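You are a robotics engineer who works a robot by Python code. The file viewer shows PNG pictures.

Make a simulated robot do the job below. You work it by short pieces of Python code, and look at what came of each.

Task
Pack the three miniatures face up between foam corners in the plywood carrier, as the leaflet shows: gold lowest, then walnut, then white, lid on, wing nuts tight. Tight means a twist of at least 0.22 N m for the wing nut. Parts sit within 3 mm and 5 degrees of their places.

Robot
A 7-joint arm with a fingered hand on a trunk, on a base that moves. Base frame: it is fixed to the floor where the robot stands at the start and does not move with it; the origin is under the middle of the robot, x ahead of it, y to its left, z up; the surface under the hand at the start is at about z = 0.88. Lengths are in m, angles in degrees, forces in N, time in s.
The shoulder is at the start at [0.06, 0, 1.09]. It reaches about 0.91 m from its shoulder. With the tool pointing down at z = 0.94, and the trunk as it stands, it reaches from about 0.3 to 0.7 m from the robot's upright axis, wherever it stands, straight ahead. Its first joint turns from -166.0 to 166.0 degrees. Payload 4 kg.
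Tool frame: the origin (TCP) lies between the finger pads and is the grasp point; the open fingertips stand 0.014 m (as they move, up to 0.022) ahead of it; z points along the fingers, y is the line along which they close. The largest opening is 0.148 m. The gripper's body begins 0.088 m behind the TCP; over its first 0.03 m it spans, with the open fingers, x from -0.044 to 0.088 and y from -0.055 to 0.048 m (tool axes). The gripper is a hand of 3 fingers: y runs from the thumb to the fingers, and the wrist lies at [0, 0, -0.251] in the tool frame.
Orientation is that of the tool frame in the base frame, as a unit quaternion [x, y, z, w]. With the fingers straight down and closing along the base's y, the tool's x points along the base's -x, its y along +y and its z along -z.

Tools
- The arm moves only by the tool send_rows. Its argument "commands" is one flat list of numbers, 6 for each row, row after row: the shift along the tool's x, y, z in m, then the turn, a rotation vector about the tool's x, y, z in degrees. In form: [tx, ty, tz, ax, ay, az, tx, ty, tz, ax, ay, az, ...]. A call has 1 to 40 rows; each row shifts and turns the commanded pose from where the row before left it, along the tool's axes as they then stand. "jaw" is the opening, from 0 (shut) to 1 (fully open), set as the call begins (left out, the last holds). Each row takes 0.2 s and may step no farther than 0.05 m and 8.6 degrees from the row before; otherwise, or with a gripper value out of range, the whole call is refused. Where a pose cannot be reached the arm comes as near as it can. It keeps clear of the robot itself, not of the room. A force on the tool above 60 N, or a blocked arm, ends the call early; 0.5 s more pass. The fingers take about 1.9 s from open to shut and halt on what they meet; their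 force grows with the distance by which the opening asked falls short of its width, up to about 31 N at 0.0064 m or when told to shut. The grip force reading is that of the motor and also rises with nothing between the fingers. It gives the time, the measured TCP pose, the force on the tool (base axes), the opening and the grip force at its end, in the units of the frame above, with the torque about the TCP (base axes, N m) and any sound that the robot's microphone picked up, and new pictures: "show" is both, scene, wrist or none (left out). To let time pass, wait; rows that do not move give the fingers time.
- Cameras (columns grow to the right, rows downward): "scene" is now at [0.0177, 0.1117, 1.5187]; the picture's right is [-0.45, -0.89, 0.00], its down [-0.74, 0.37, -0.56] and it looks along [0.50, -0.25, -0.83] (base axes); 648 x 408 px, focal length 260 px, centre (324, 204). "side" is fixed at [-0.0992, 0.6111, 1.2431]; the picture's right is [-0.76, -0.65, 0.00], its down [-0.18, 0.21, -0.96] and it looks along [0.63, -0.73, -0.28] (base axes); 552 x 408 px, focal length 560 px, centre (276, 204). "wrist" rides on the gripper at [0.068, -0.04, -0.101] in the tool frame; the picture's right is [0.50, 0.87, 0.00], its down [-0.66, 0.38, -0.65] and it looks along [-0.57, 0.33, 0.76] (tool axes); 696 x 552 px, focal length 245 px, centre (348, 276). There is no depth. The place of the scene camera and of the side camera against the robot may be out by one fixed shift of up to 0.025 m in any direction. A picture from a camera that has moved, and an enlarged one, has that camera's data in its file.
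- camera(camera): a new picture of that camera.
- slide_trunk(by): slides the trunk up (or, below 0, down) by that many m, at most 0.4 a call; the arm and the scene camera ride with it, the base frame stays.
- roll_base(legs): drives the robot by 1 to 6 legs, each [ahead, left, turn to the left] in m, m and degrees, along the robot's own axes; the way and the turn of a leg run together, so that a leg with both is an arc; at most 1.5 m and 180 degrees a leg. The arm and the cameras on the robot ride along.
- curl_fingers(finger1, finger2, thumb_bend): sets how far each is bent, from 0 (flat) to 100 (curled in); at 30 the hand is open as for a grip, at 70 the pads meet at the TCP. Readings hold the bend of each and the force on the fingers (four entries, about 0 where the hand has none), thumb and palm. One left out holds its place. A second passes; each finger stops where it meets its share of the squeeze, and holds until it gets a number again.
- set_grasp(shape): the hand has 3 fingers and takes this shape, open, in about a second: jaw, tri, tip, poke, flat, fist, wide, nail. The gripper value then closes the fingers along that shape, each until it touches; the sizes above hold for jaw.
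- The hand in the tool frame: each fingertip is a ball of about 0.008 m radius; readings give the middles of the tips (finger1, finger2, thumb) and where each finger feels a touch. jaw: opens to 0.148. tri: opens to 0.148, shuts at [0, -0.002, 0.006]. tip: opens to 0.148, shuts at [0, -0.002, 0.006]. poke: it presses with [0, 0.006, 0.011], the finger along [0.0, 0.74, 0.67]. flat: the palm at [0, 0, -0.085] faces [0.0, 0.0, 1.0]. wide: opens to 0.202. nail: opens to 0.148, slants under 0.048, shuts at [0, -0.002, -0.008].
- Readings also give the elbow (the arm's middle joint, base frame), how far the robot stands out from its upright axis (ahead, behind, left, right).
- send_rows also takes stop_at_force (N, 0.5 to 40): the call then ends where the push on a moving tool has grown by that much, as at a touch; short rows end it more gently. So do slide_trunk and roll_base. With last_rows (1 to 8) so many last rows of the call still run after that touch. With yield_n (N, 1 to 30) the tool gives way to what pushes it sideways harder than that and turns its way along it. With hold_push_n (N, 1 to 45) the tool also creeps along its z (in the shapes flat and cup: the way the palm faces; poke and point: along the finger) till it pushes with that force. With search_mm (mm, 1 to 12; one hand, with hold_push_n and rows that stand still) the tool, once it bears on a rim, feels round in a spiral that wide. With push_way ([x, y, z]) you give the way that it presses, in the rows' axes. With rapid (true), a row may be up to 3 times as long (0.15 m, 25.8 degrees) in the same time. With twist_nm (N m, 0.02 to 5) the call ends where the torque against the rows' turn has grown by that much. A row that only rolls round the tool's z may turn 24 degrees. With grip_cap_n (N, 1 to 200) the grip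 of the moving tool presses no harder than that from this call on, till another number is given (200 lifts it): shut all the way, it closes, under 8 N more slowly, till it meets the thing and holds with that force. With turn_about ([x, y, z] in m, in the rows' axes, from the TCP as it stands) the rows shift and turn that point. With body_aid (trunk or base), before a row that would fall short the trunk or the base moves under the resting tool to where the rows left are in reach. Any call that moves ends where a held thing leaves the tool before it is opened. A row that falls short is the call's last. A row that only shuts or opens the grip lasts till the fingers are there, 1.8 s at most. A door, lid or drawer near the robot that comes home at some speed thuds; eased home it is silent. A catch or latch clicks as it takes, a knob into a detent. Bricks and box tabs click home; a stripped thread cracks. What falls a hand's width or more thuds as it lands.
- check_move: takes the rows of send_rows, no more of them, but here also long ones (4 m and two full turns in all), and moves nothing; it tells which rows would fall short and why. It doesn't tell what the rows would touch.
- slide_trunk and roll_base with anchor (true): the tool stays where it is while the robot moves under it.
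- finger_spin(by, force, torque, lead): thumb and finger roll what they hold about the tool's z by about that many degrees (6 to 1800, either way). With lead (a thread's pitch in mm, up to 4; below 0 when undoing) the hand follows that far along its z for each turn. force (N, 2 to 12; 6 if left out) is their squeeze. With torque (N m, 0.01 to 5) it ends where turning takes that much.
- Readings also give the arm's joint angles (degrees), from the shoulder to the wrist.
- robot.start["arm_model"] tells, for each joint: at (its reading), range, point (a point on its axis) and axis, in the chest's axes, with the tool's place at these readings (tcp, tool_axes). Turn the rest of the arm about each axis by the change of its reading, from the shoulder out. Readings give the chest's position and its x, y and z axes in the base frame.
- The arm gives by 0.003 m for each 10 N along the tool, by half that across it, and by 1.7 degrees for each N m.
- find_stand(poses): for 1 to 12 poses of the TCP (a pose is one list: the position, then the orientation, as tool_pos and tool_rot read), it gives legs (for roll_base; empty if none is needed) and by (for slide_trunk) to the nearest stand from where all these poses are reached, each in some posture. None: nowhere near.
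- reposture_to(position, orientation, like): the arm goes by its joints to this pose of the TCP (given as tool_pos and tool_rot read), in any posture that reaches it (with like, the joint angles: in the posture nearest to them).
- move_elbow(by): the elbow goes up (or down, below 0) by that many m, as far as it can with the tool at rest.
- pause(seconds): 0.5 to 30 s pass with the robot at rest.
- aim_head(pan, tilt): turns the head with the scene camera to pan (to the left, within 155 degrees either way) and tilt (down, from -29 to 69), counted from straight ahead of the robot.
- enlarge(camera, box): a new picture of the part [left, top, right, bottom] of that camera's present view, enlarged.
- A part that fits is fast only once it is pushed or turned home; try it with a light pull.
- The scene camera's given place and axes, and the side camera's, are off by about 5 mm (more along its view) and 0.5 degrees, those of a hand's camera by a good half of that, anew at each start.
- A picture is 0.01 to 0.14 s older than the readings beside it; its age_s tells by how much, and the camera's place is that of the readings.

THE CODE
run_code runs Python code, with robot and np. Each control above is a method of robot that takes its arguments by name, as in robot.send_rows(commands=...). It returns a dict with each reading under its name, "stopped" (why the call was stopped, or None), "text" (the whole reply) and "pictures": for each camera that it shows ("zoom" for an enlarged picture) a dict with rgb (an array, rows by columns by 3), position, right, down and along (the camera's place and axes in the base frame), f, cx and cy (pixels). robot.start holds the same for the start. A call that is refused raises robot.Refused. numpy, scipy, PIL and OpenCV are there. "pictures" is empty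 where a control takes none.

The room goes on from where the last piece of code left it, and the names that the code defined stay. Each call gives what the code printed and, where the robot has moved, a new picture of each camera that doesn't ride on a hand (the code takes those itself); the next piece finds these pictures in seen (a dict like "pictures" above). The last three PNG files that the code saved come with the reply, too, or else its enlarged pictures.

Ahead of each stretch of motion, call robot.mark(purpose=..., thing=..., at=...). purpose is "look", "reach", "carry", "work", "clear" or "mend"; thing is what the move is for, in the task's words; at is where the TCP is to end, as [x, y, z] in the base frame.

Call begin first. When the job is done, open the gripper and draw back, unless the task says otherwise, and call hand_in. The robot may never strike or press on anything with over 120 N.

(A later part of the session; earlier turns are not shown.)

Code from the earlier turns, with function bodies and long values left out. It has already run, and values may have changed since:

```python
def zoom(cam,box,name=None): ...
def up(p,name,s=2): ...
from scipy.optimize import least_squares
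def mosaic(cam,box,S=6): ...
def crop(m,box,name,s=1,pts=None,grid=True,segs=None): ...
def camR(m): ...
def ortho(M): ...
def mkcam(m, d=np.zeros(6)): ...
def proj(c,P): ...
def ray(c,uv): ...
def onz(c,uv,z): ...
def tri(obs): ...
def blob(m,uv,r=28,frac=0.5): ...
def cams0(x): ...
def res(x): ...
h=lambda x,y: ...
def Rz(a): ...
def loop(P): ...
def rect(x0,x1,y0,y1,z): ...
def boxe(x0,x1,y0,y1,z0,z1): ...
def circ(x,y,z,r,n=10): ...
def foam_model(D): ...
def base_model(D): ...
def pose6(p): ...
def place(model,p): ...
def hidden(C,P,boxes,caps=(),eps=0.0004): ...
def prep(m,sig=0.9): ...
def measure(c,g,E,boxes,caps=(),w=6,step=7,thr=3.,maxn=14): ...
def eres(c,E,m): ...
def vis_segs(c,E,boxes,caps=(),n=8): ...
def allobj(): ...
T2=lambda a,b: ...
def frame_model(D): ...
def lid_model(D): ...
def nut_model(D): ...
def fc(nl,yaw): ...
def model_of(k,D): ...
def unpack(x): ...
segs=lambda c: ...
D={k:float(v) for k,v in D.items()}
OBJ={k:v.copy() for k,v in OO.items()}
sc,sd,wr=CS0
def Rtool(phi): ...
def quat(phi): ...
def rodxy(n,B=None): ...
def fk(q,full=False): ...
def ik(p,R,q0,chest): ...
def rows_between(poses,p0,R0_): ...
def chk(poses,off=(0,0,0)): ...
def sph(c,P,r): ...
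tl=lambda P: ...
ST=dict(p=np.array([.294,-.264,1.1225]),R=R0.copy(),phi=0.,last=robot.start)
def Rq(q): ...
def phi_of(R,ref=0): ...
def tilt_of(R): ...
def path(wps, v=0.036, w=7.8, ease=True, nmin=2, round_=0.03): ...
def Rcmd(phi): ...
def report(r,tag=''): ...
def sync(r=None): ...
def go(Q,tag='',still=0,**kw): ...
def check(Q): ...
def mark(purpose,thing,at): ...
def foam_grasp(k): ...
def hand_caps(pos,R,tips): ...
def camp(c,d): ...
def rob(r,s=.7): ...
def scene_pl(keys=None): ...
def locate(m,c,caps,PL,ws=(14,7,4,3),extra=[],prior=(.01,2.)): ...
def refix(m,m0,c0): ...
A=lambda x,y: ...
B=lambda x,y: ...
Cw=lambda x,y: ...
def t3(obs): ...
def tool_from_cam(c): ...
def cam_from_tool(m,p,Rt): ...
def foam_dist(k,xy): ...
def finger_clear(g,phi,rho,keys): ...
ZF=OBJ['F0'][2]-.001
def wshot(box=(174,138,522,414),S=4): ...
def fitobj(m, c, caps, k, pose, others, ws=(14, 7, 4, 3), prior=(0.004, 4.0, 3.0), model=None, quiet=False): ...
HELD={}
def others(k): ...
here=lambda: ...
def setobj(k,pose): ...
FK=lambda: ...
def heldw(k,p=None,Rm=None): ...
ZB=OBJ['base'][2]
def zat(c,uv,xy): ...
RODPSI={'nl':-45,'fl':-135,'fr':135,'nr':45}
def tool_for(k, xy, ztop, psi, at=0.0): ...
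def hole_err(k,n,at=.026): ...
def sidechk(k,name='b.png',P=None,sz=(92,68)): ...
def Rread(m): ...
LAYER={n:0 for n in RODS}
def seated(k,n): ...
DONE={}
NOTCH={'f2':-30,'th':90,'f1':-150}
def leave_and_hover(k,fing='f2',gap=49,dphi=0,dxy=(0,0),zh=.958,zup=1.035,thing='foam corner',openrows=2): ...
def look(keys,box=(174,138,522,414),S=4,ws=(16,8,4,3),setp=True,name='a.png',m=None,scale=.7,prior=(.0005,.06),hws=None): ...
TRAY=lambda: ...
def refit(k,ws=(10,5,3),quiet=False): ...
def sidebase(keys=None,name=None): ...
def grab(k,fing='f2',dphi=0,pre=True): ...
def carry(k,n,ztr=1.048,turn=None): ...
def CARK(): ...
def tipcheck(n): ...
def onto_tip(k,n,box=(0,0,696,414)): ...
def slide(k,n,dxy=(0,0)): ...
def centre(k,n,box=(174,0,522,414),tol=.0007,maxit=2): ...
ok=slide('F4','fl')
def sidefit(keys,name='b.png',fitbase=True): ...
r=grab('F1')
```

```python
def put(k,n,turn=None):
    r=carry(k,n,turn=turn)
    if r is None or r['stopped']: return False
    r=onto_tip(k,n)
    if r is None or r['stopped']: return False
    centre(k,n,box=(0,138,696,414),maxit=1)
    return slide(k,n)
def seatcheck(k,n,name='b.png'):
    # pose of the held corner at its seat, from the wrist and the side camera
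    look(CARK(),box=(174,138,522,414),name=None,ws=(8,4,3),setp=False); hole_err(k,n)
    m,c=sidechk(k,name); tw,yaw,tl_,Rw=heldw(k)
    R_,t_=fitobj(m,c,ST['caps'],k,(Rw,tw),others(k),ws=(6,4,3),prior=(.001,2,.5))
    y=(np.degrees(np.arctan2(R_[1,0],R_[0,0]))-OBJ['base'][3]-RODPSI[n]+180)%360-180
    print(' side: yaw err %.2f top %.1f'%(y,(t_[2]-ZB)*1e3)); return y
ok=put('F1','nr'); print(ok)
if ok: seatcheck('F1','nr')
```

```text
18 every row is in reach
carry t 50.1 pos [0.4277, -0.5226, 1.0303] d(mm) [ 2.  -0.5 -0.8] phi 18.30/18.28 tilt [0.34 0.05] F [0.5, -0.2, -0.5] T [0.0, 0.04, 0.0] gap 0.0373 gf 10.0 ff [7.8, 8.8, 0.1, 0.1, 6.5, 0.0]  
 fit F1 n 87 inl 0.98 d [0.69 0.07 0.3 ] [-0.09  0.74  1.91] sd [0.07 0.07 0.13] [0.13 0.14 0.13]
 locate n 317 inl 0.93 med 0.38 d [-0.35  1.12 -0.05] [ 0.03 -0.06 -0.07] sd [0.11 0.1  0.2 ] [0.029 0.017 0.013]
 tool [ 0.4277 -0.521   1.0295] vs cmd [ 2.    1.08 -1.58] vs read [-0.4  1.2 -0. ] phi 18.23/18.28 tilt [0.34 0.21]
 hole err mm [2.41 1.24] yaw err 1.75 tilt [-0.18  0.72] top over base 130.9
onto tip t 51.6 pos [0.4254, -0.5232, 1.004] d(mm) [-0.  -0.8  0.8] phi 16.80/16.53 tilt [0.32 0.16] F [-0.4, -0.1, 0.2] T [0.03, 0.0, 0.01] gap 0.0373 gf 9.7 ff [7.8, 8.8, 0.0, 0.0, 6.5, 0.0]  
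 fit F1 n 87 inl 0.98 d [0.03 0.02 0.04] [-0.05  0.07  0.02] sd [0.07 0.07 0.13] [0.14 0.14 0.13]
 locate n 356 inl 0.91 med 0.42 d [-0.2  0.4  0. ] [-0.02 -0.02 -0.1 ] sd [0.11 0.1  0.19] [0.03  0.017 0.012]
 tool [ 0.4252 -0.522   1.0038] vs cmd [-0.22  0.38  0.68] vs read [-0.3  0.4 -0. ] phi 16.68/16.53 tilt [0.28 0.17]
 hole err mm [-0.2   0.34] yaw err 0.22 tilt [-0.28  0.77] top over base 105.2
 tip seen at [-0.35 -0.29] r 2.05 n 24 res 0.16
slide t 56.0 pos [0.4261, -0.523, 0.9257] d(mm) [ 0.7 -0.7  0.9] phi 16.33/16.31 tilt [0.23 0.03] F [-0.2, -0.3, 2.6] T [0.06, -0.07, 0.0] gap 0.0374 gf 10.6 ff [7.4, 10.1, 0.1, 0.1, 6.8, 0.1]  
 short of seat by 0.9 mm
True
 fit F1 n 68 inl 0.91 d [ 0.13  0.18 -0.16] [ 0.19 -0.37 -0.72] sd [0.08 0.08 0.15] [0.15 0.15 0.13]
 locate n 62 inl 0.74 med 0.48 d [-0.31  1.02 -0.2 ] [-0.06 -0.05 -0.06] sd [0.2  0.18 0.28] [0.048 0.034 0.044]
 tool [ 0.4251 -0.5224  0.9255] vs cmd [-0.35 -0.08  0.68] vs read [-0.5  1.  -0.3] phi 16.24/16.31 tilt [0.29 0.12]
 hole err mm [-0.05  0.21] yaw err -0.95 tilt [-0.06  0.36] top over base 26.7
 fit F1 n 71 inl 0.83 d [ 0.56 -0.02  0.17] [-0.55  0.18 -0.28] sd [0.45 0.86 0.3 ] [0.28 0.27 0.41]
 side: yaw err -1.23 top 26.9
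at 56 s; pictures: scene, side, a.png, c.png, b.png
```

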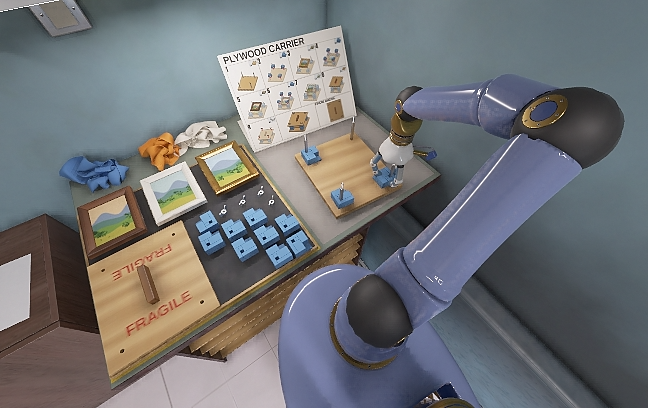

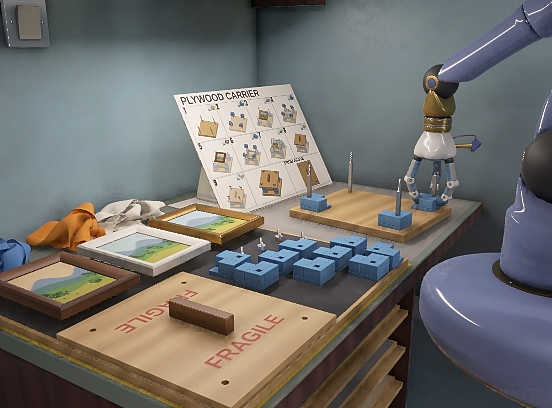

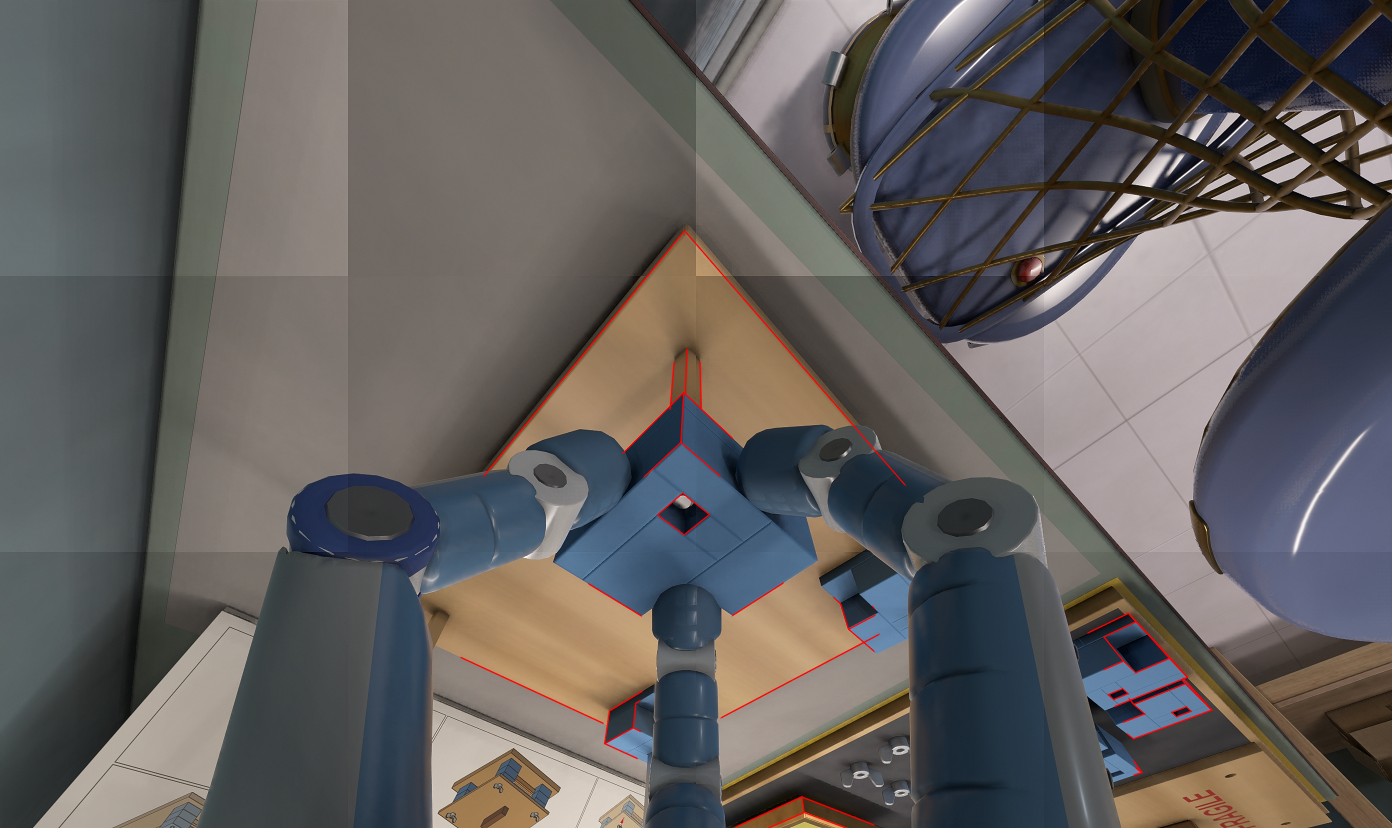

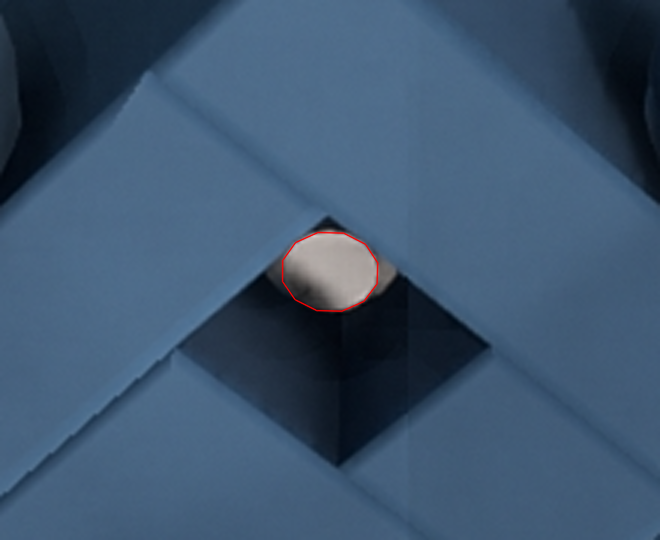

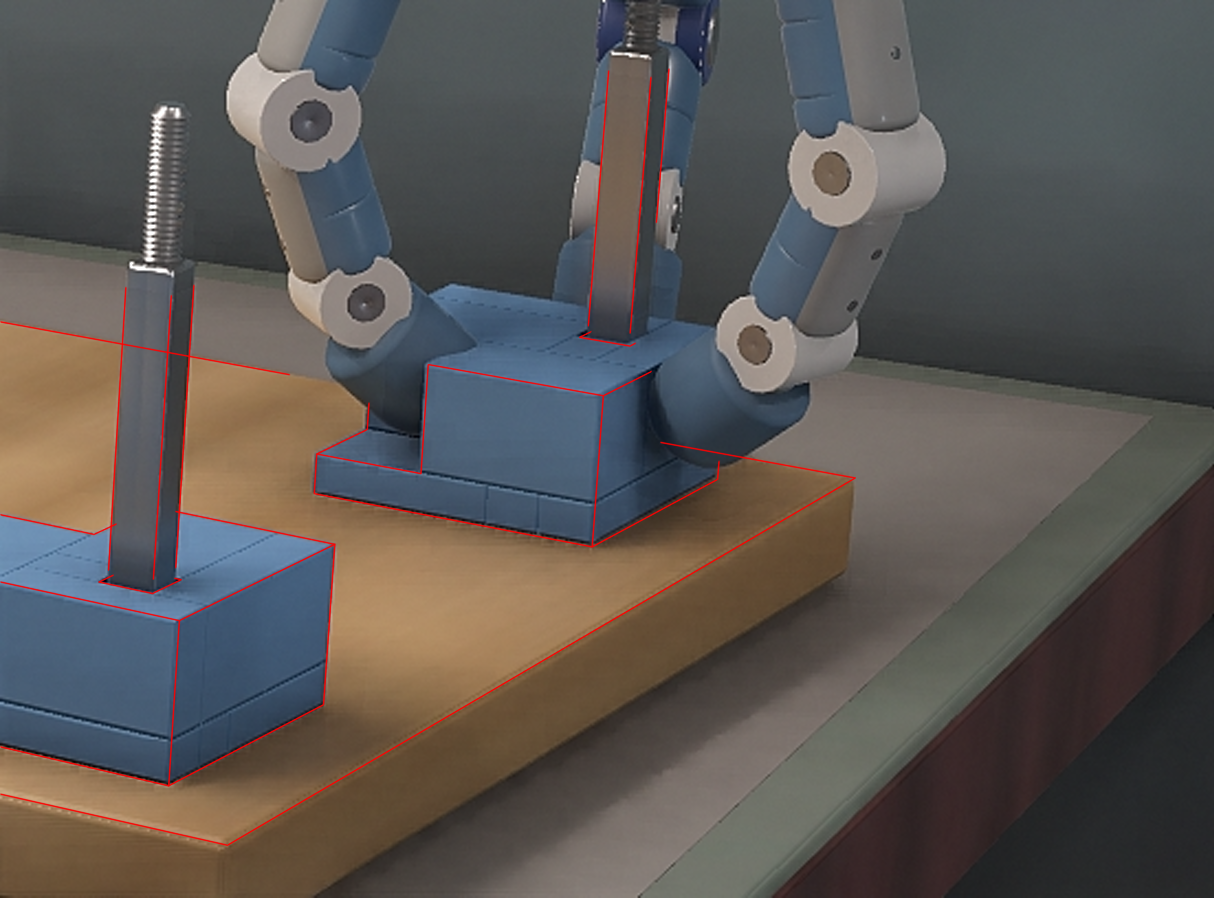

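```python
seated('F1','nr')
r=leave_and_hover('F8','th')
sidefit(['F1'])
r=grab('F8','th')
if r: look(TRAY()+['lid'],scale=.6); print(heldw('F8')[:3],r['fingertips'])
```

```text
release t 58.6 pos [0.427, -0.5236, 1.0243] d(mm) [ 1.6 -1.3  1.3] phi 16.33/16.31 tilt [0.11 0.02] F [0.0, 0.0, -0.8] T [0.02, -0.02, 0.01] gap 0.0484 gf 0.0 ff [0.0, 0.0, 0.1, 0.0, 0.0, 0.0]  
19 every row is in reach
hover t 62.9 pos [0.4557, 0.0154, 0.9588] d(mm) [-1.1 -2.5  0.8] phi 52.98/52.89 tilt [-0.   -0.26] F [-0.2, 0.4, 0.4] T [0.03, -0.01, 0.02] gap 0.0484 gf 0.1 ff [0.0, 0.0, 0.0, 0.0, 0.0, 0.0]  
 fit base n 169 inl 0.88 d [ 0.05 -0.31 -0.51] [-0.3   0.01  0.04] sd [0.26 0.43 0.18] [0.05 0.07 0.03]
 fit F1 n 112 inl 0.96 d [0.44 0.09 0.26] [-0.23 -0.04 -1.37] sd [0.21 0.43 0.15] [0.17 0.17 0.24]
   F1 nr off [0.4 0.1] top 26.3 yaw -1.4
 locate n 161 inl 0.92 med 0.28 d [-1.04  0.82  0.14] [ 0.01  0.02 -0.07] sd [0.13 0.08 0.17] [0.031 0.033 0.034]
 tool [0.4547 0.0164 0.9585] vs cmd [-2.17 -1.48  0.52] vs read [-1.   0.8  0.2] phi 52.87/52.89 tilt [-0.06 -0.19]
no edges F8
 clear [(36.3, 'F5'), (38.0, 'F11'), (17.1, 'F11')]
down t 64.9 pos [0.4576, 0.0196, 0.9185] d(mm) [0.8 1.7 0.6] phi 52.98/52.89 tilt [-0.   -0.26] F [-0.8, 0.8, -0.2] T [-0.02, 0.02, 0.02] gap 0.0484 gf 0.0 ff [0.0, 0.2, 0.0, 0.1, 0.0, 0.0]  
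close t 67.0 pos [0.4575, 0.0195, 0.9185] d(mm) [0.7 1.6 0.6] phi 52.98/52.89 tilt [-0.   -0.26] F [0.9, 0.2, 0.2] T [-0.02, 0.01, 0.03] gap 0.0 gf 10.3 ff [0.0, 0.0, 0.1, 0.1, 0.0, 0.1]  
 fit F8 n 4 inl 0.75 d [-0.44  0.07  0.59] [-0.36 -0.51  0.14] sd [0.68 2.26 1.83] [2.89 2.84 3.16]
 locate n 177 inl 0.88 med 0.29 d [-0.96  0.25  0.22] [-0.05  0.02 -0.07] sd [0.09 0.06 0.08] [0.032 0.039 0.028]
 tool [0.4572 0.0195 0.9186] vs cmd [0.32 1.63 0.76] vs read [-0.9  0.2  0.1] phi 52.88/52.89 tilt [-0.04 -0.11]
(array([0.4507, 0.0241, 0.9202]), np.float64(-36.9740358233081), array([-0.3999, -0.6228])) [[0.007, 0.0055, 0.0062], [-0.0056, 0.0055, 0.0064], [0.0003, -0.0047, 0.0068]]
at 67 s; pictures: scene, side, b.png, a.png
```

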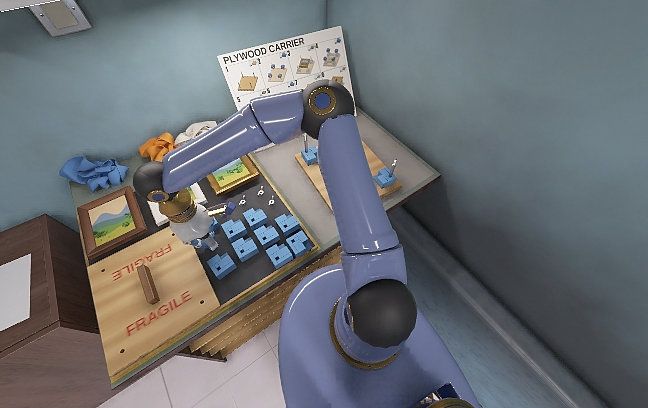

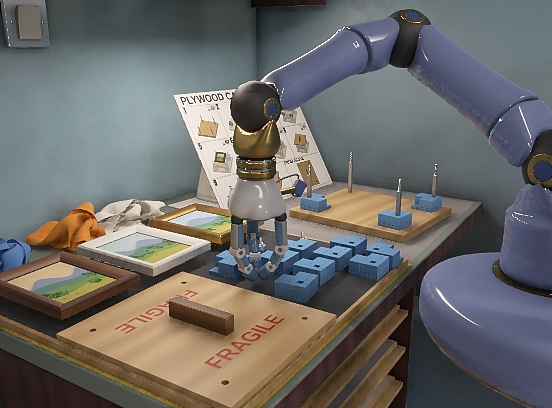

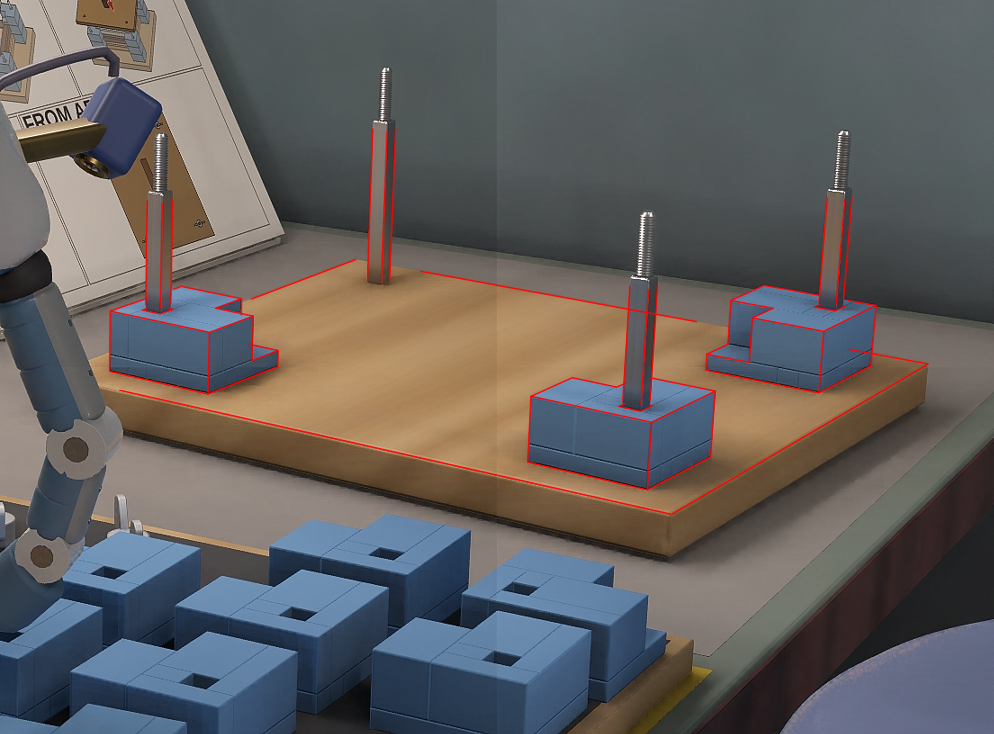

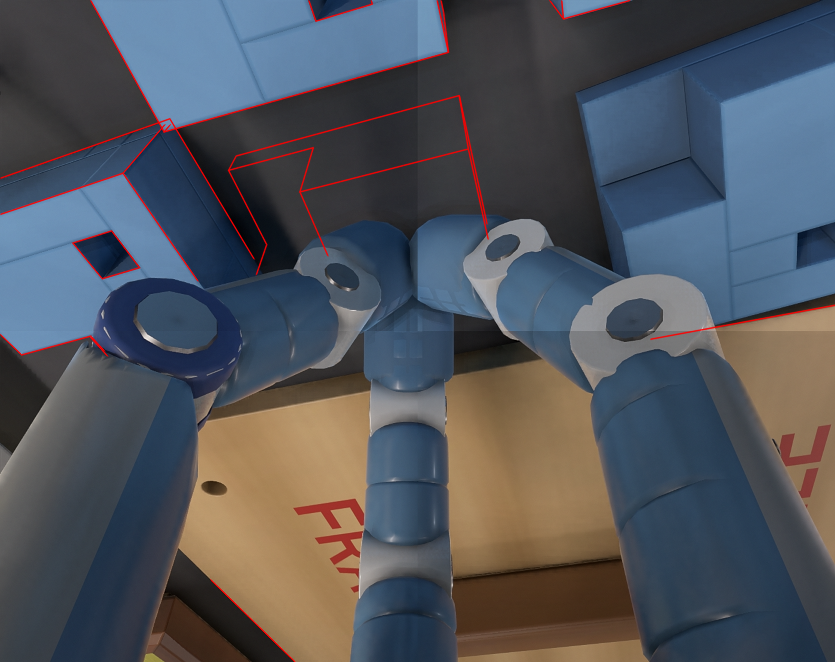

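```python
HELD.pop('F8',None)
SC2=mosaic('scene',[180,160,396,296]); crop(SC2,[0,0,1296,816],'a.png',1.1)
SD2=mosaic('side',[190,215,420,340]); c=refix(SD2,None,sd)
PL=scene_pl(TRAY()); BX=sum([o[1] for o in PL.values()],[])
crop(SD2,[0,0,9999,9999],'b.png',.9,segs=sum([vis_segs(c,o[0],BX) for o in PL.values()],[]),grid=False)
for k in OBJ: print(k,OBJ[k])
```

```text
F0 [  0.4154  -0.3509   0.927  -44.3058]
F1 [ 0.4224 -0.5266  0.9266 45.8575]
F2 [  0.334   -0.1231   0.9189 -37.0638]
F3 [   0.3602   -0.1776    0.9189 -127.5794]
F4 [   0.6312   -0.3425    0.9267 -133.9508]
F5 [  0.3924  -0.0503   0.9189 -37.2079]
F6 [  0.4013  -0.1136   0.9189 -37.1458]
F7 [  0.4102  -0.1769   0.9189 -37.0873]
F8 [  0.4509   0.0224   0.9189 -37.1072]
F9 [  0.4597  -0.0409   0.9189 -37.0439]
F10 [  0.4687  -0.1041   0.9189 -37.2352]
F11 [ 0.515   0.0008  0.9189 55.96  ]
base [ 0.5264 -0.4346  0.9003  2.2325]
white [0.6707 0.0758 0.9108 7.9405]
walnut [0.6474 0.2423 0.9109 8.1048]
gold [ 0.6944 -0.0926  0.9108  8.0493]
lid [0.4152 0.1758 0.9017 8.0337]
N0 [  0.5451  -0.038    0.9018 -45.    ]
N1 [  0.5535  -0.0972   0.9018 -45.    ]
N2 [  0.5619  -0.1566   0.9018 -45.    ]
N3 [  0.5144  -0.1732   0.9018 -45.    ]
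at 67 s; pictures: a.png, b.png
```

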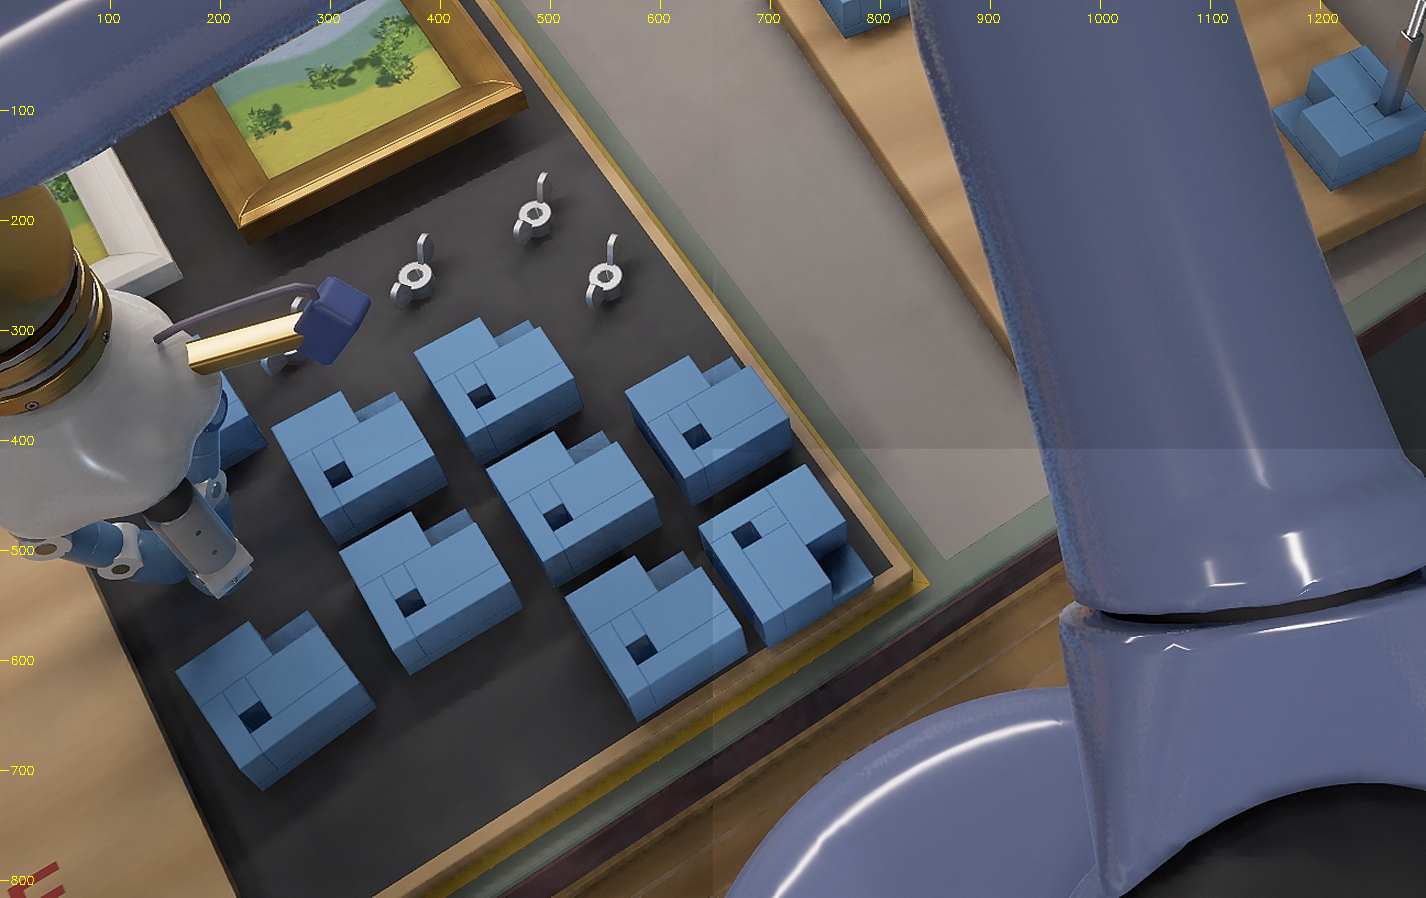

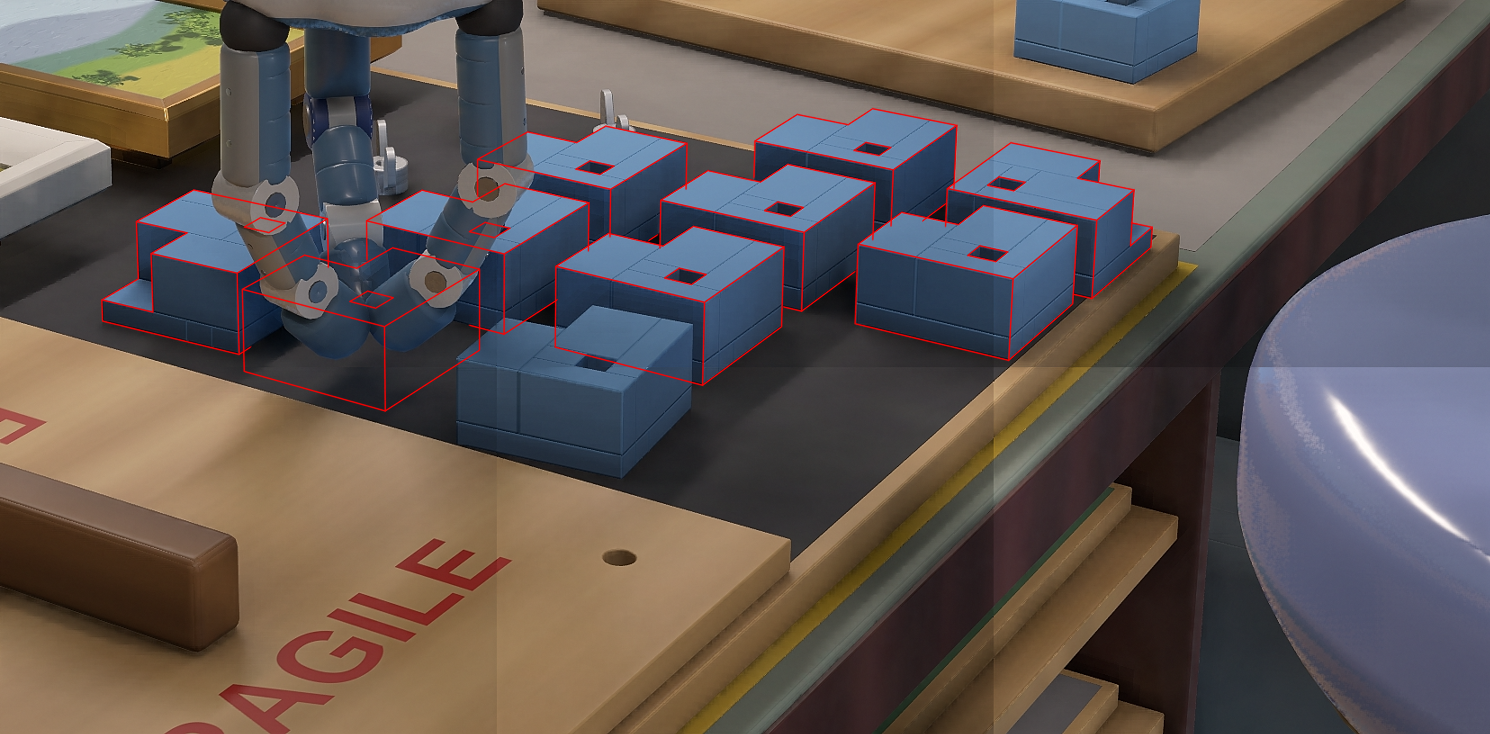

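```python
c=refix(SD2,None,sd); P=onz(c,np.array([597,364])/.9,.9189); print(P)
OBJ['F8']=np.r_[P,-37.]
caps=hand_caps(ST['pm'],ST['Rm'],ST['last']['fingertips'])
setobj('F8',fitobj(SD2,c,caps,'F8',pose6(OBJ['F8']),others('F8'),ws=(10,5,3),prior=(.002,5,.1))); print(OBJ['F8'])
m=wshot((0,0,696,414)); look([k for k in TRAY() if k!='F8']+['lid','walnut'],m=m,name=None); refit('F8'); print(OBJ['F8'])
for k in ('F11','F9','F5'): refit(k)
SDX=mosaic('side',[0,190,368,408]); c=refix(SDX,None,sd)
for k in ('gold','white','walnut','lid'): fitobj(SDX,c,caps,k,pose6(OBJ[k]),others(k),ws=(6,3),prior=(.002,3,.1))
PL=scene_pl(); BX=sum([o[1] for o in PL.values()],[])
crop(SDX,[0,0,9999,9999],'b.png',.7,segs=sum([vis_segs(c,o[0],BX,caps) for o in PL.values()],[]),grid=False)
```

```text
[0.3737 0.0154 0.9189]
 fit F8 n 143 inl 0.72 d [ 2.38 -2.42 -1.12] [-0.08 -0.    5.98] sd [0.72 0.94 0.53] [0.09 0.09 0.15]
[  0.3761   0.013    0.9178 -31.0188]
 locate n 509 inl 0.80 med 0.36 d [-1.01  0.24  0.19] [-0.04  0.03 -0.06] sd [0.03 0.03 0.02] [0.016 0.011 0.011]
 tool [0.4571 0.0195 0.9186] vs cmd [-0.02  0.01 -0.01] vs read [-1.   0.2  0.1] phi 52.88/52.89 tilt [-0.03 -0.13]
 fit F8 n 75 inl 0.61 d [-0.87 -1.31  0.89] [ 0.01 -0.01  2.28] sd [0.07 0.07 0.12] [0.1  0.09 0.13]
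[  0.3752   0.0117   0.9178 -28.7409]
 fit F11 n 150 inl 0.88 d [-0.11 -0.04  0.05] [ 0.09 -0.07 -0.09] sd [0.08 0.06 0.11] [0.07 0.07 0.05]
 fit F9 n 176 inl 0.94 d [-0.01 -0.04  0.03] [ 0.05 -0.01  0.06] sd [0.02 0.02 0.06] [0.06 0.05 0.04]
 fit F5 n 136 inl 0.80 d [ 0.   -0.05  0.04] [-0.    0.07  0.25] sd [0.02 0.02 0.06] [0.09 0.06 0.05]
 fit gold n 35 inl 0.69 d [ 0.31 -0.34 -0.43] [-0.    0.01  0.08] sd [0.93 0.81 0.46] [0.1  0.09 0.1 ]
 fit white n 74 inl 0.78 d [-1.23  0.84  0.6 ] [ 0.05 -0.03  0.  ] sd [0.63 0.44 0.34] [0.08 0.07 0.07]
 fit walnut n 65 inl 0.75 d [-1.02  0.48  0.46] [0.01 0.01 0.05] sd [0.95 0.65 0.59] [0.08 0.09 0.11]
 fit lid n 97 inl 0.93 d [-0.35  0.17  0.14] [ 0.04 -0.04  0.05] sd [0.31 0.27 0.22] [0.03 0.03 0.04]
at 67 s; pictures: b.png
```

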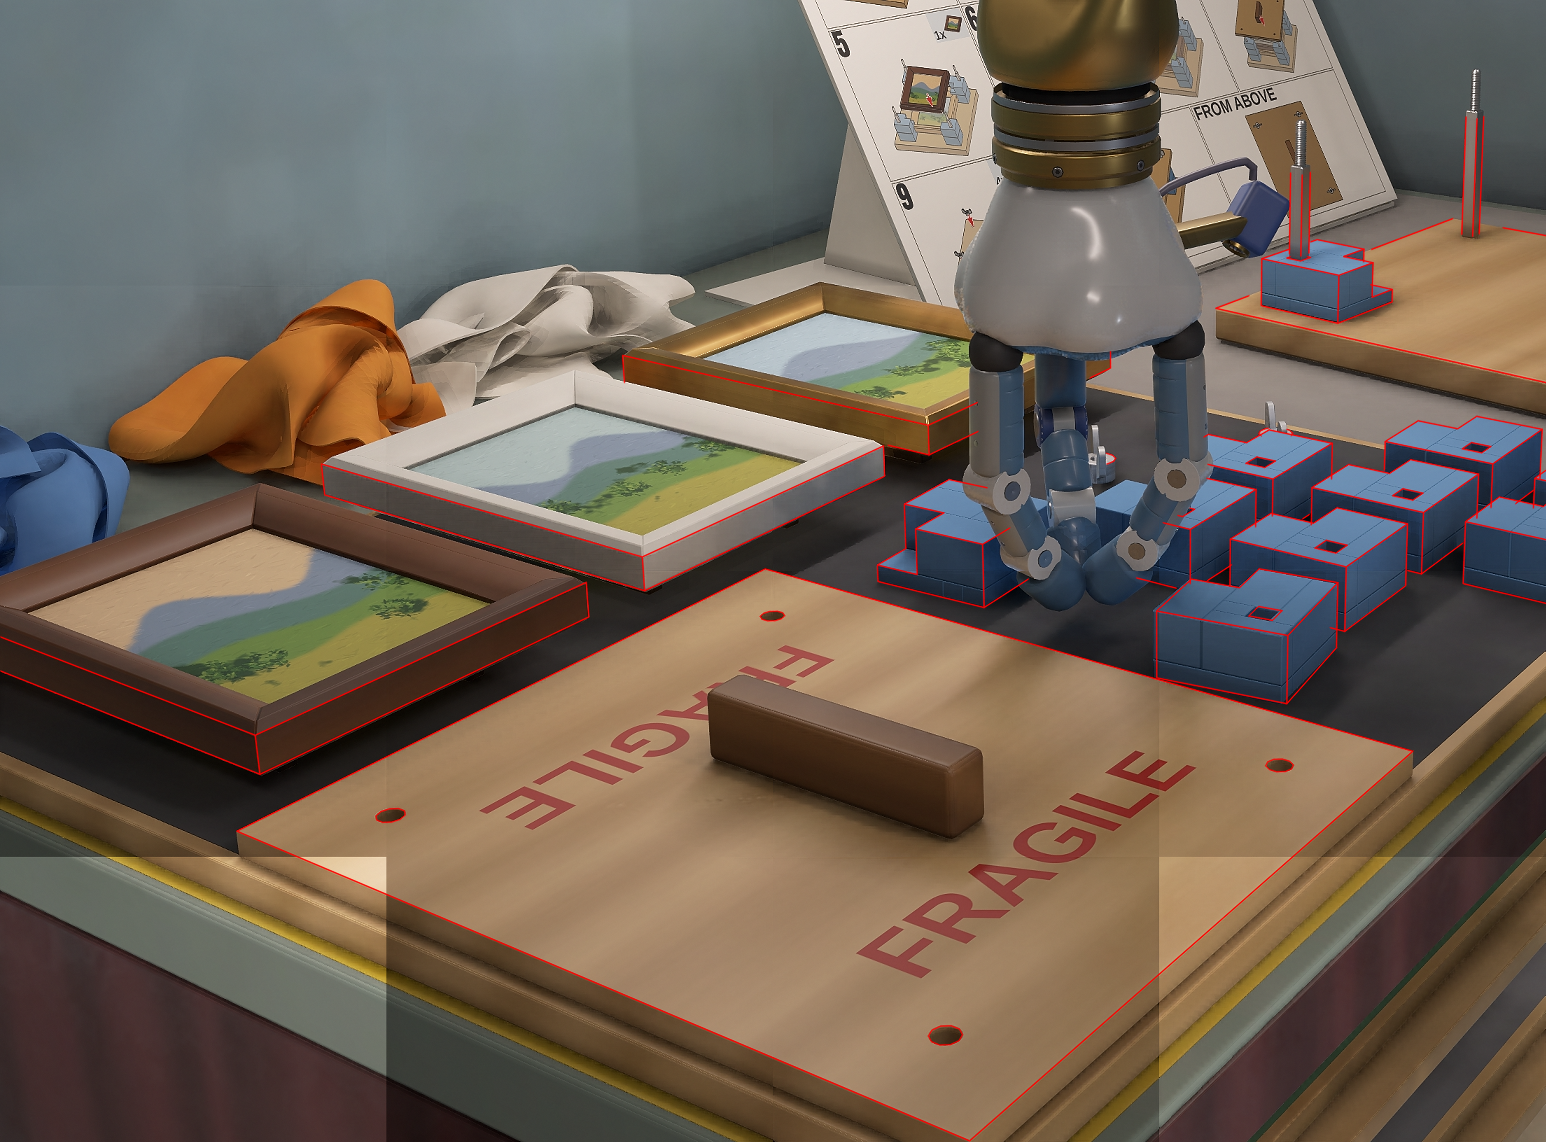

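```python
OBJ['F8'][2]=.9189
_fit0=fitobj
def fitq(m,c,caps,k,pose,oth):
    E,Bx=place(model_of(k,D),pose); mm=measure(c,prep(m),E,Bx+oth,caps,w=4)
    if mm is None: return 0,0.
    r=eres(c,E,mm); return len(r),float(np.mean(abs(r)<1))
def grab(k,fing='f2',dphi=0,cap=10):
    look([j for j in TRAY() if j!=k]+[j for j in ('lid','gold','white','walnut','base') if j not in DONE]+[j for j in OBJ if j[0]=='N' and j not in DONE],box=(174,138,522,414),name=None); refit(k,ws=(16,8,4,3))
    n,q=fitq(ST['m'],ST['c'],ST['caps'],k,pose6(OBJ[k]),others(k))
    if n<70 or q<.75:
        print('NOT CONFIRMED',n,q); PL=scene_pl(TRAY()); BX=sum([o[1] for o in PL.values()],[])
        crop(ST['m'],[0,0,9999,9999],'a.png',.8,segs=sum([vis_segs(ST['c'],o[0],BX,ST['caps']) for o in PL.values()],[]),grid=False); return None
    g=foam_grasp(k); ph=OBJ[k][3]+NOTCH[fing]+dphi; ph+=360*np.round((ST['phi']-ph)/360)
    oth=[j for j in TRAY() if j!=k]
    cl=finger_clear(g,ph,.034,oth) if oth else []
    print(' clear',[(float(a),b) for a,b in cl])
    if cl and min(a for a,b in cl)<11: print('too tight'); return None
    z0=ST['p'][2]
    r=go([np.r_[g,z,ph] for z in (z0-.006,z0-.018,ZF+.011,ZF+.005,ZF+.001,ZF)],'down')
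    if r['stopped'] or np.linalg.norm(r['ft_force'])>3: print('contact'); return None
    r=go([here()],'close',jaw=0,grip_cap_n=cap)
    if not .032<r['finger_gap']<.042: print('BAD GRIP'); return None
    R_,t_=pose6(OBJ[k]); Rt=Rcmd(ph); HELD[k]=(Rt.T@R_,Rt.T@(t_-np.r_[g,ZF]))
    return r
g=foam_grasp('F8'); ph=OBJ['F8'][3]+90; p=ST['p']
mark('mend','foam corner',[*g,ZF])
r=go(path([[p[0],p[1],.945,ST['phi']]],v=.02),'up')
r=go(path([[p[0]-.02,p[1],.968,ST['phi']],[*g,.968,ph],[*g,.958,ph]],v=.022,round_=.015),'hover',jaw=49/148)
mark('reach','foam corner',[*g,ZF])
r=grab('F8','th')
if r: look(TRAY()+['lid'],scale=.6); print(heldw('F8')[:3],r['fingertips'])
```

```text
up t 68.1 pos [0.4574, 0.0192, 0.9439] d(mm) [ 0.3 -0.3 -1.1] phi 52.98/52.89 tilt [-0.   -0.26] F [0.3, -0.4, 0.1] T [0.01, -0.02, -0.03] gap 0.0 gf 10.5 ff [0.0, 0.0, 0.0, 0.0, 0.0, 0.0]  
hover t 69.9 pos [0.3809, 0.0088, 0.9582] d(mm) [-0.9  0.7  0.2] phi 61.18/61.26 tilt [ 0.31 -0.08] F [0.0, 0.3, -1.3] T [0.0, 0.03, -0.01] gap 0.0487 gf 0.2 ff [0.0, 0.0, 0.0, 0.1, 0.0, 0.1]  
 locate n 111 inl 0.92 med 0.15 d [-0.5   0.33 -0.6 ] [-0.03 -0.03 -0.04] sd [0.14 0.06 0.14] [0.027 0.03  0.028]
 tool [0.381  0.0085 0.9571] vs cmd [-0.77  0.46 -0.9 ] vs read [-0.6  0.3 -0.7] phi 61.22/61.26 tilt [ 0.27 -0.04]
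 fit F8 n 177 inl 0.91 d [-0.8   3.09  0.05] [ 0.11 -0.07 -1.81] sd [0.03 0.06 0.12] [0.08 0.08 0.07]
 clear [(41.4, 'F5'), (82.0, 'F5'), (27.1, 'F5')]
down t 71.3 pos [0.3807, 0.0096, 0.9199] d(mm) [-0.2 -1.3  2. ] phi 59.59/59.45 tilt [ 0.31 -0.08] F [0.1, 0.1, 0.1] T [0.02, -0.02, -0.02] gap 0.0487 gf 0.0 ff [0.0, 0.1, 0.1, 0.0, 0.0, 0.0]  
close t 72.4 pos [0.3808, 0.0097, 0.9201] d(mm) [-0.1 -1.2  2.2] phi 59.59/59.45 tilt [ 0.31 -0.08] F [-1.2, -0.3, 0.0] T [-0.04, 0.0, 0.01] gap 0.0366 gf 10.0 ff [7.3, 7.2, 0.0, 0.0, 7.6, 0.1]  
 fit F8 n 118 inl 0.85 d [-0.81  0.52 -1.17] [ 0.58 -0.81 -0.51] sd [0.04 0.08 0.12] [0.14 0.14 0.11]
 locate n 86 inl 0.99 med 0.21 d [0.06 0.55 0.18] [ 0.08 -0.   -0.03] sd [0.11 0.06 0.09] [0.032 0.042 0.036]
 tool [0.3814 0.0102 0.9193] vs cmd [ 0.57 -0.7   1.47] vs read [0.  0.7 0.3] phi 59.72/59.45 tilt [ 0.27 -0.11]
(array([0.3741, 0.0145, 0.9192]), np.float64(-30.798684676776343), array([ 0.8456, -0.9207])) [[0.0228, 0.0129, 0.006], [-0.0226, 0.0126, 0.0044], [0.0002, -0.0245, 0.0062]]
at 72 s; pictures: scene, side, a.png
```

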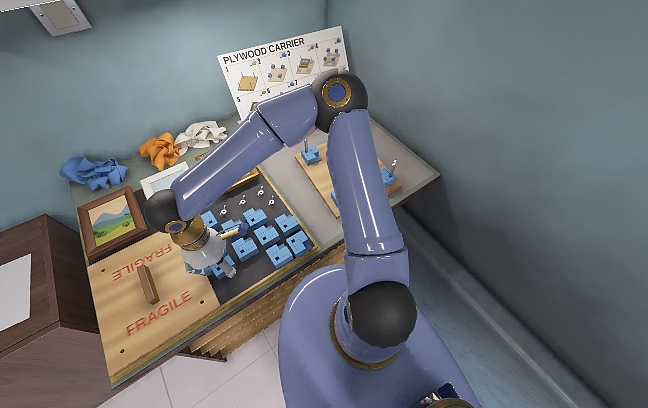

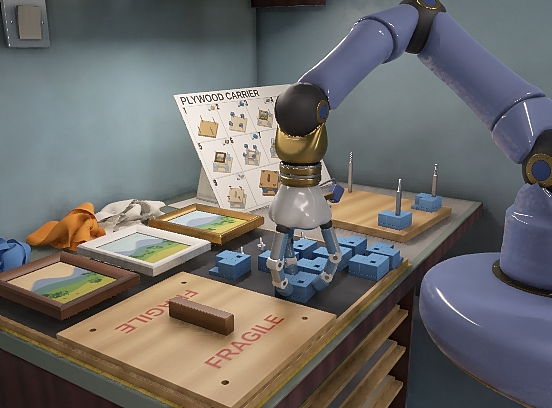

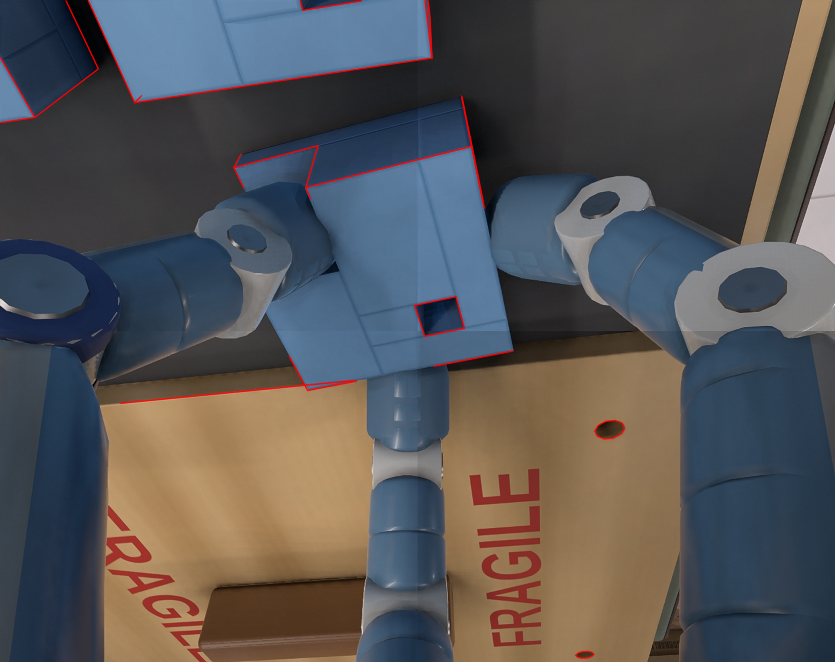

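```python
r=carry('F8','fr',turn=-190)
if r and not r['stopped']:
    r=onto_tip('F8','fr'); m,c=sidechk('F8'); tw,yaw,tl_,Rw=heldw('F8'); fitobj(m,c,ST['caps'],'F8',(Rw,tw),[],ws=(5,3),prior=(.001,1,1)); print(ST['last']['joint angles'],ST['last']['trunk travel left (down, up)'])
```

```text
28 every row is in reach
carry t 78.5 pos [0.6351, -0.5103, 1.0299] d(mm) [ 3.1  2.  -2.7] phi -132.35/-132.52 tilt [0. 0.] F [0.1, -0.1, -0.2] T [0.01, 0.0, 0.0] gap 0.0363 gf 10.0 ff [8.5, 8.3, 0.1, 0.1, 12.3, 0.0]  
 fit F8 n 121 inl 0.86 d [-0.83  0.53  0.84] [ 0.25 -2.11  0.21] sd [0.04 0.06 0.13] [0.1  0.13 0.08]
 locate n 228 inl 0.61 med 0.71 d [-0.62 -0.19 -1.24] [-0.02 -0.05 -0.02] sd [0.2  0.26 0.19] [0.043 0.047 0.044]
 tool [ 0.6346 -0.5108  1.028 ] vs cmd [ 2.56  1.54 -4.6 ] vs read [-0.5 -0.2 -1.3] phi -132.43/-132.52 tilt [ 0.06 -0.  ]
 hole err mm [2.75 2.3 ] yaw err 0.03 tilt [-0.07 -1.21] top over base 128.4
onto tip t 80.2 pos [0.631, -0.514, 1.0057] d(mm) [-0.9 -0.9  1.6] phi -132.35/-132.55 tilt [-0.1  -0.05] F [0.2, 0.1, 0.3] T [0.01, -0.03, 0.0] gap 0.0363 gf 10.3 ff [8.0, 8.2, 0.0, 0.1, 12.4, 0.1]  
 fit F8 n 124 inl 0.89 d [0.11 0.28 0.11] [-0.65  0.1   0.19] sd [0.04 0.06 0.11] [0.1  0.13 0.09]
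 locate n 201 inl 0.59 med 0.87 d [ 0.41 -0.1  -0.86] [ 0.02 -0.02 -0.1 ] sd [0.2  0.25 0.19] [0.05  0.048 0.048]
 tool [ 0.6311 -0.5142  1.0052] vs cmd [-0.77 -1.16  1.11] vs read [ 0.5 -0.1 -0.8] phi -132.43/-132.55 tilt [-0.03 -0.15]
 hole err mm [-0.64 -1.21] yaw err 0.23 tilt [-0.81 -1.25] top over base 105.7
 tip seen at [-0.14 -0.36] r 1.64 n 15 res 0.57
 fit F8 n 86 inl 0.98 d [0.64 0.05 0.72] [ 1.05 -0.23  0.01] sd [0.52 0.82 0.24] [0.27 0.29 0.31]
[-130.0, -57.6, -123.9, 54.2, -44.7, 86.0, 34.8] [-0.525, 0.065]
at 80 s; pictures: scene, side, a.png, c.png, b.png
```

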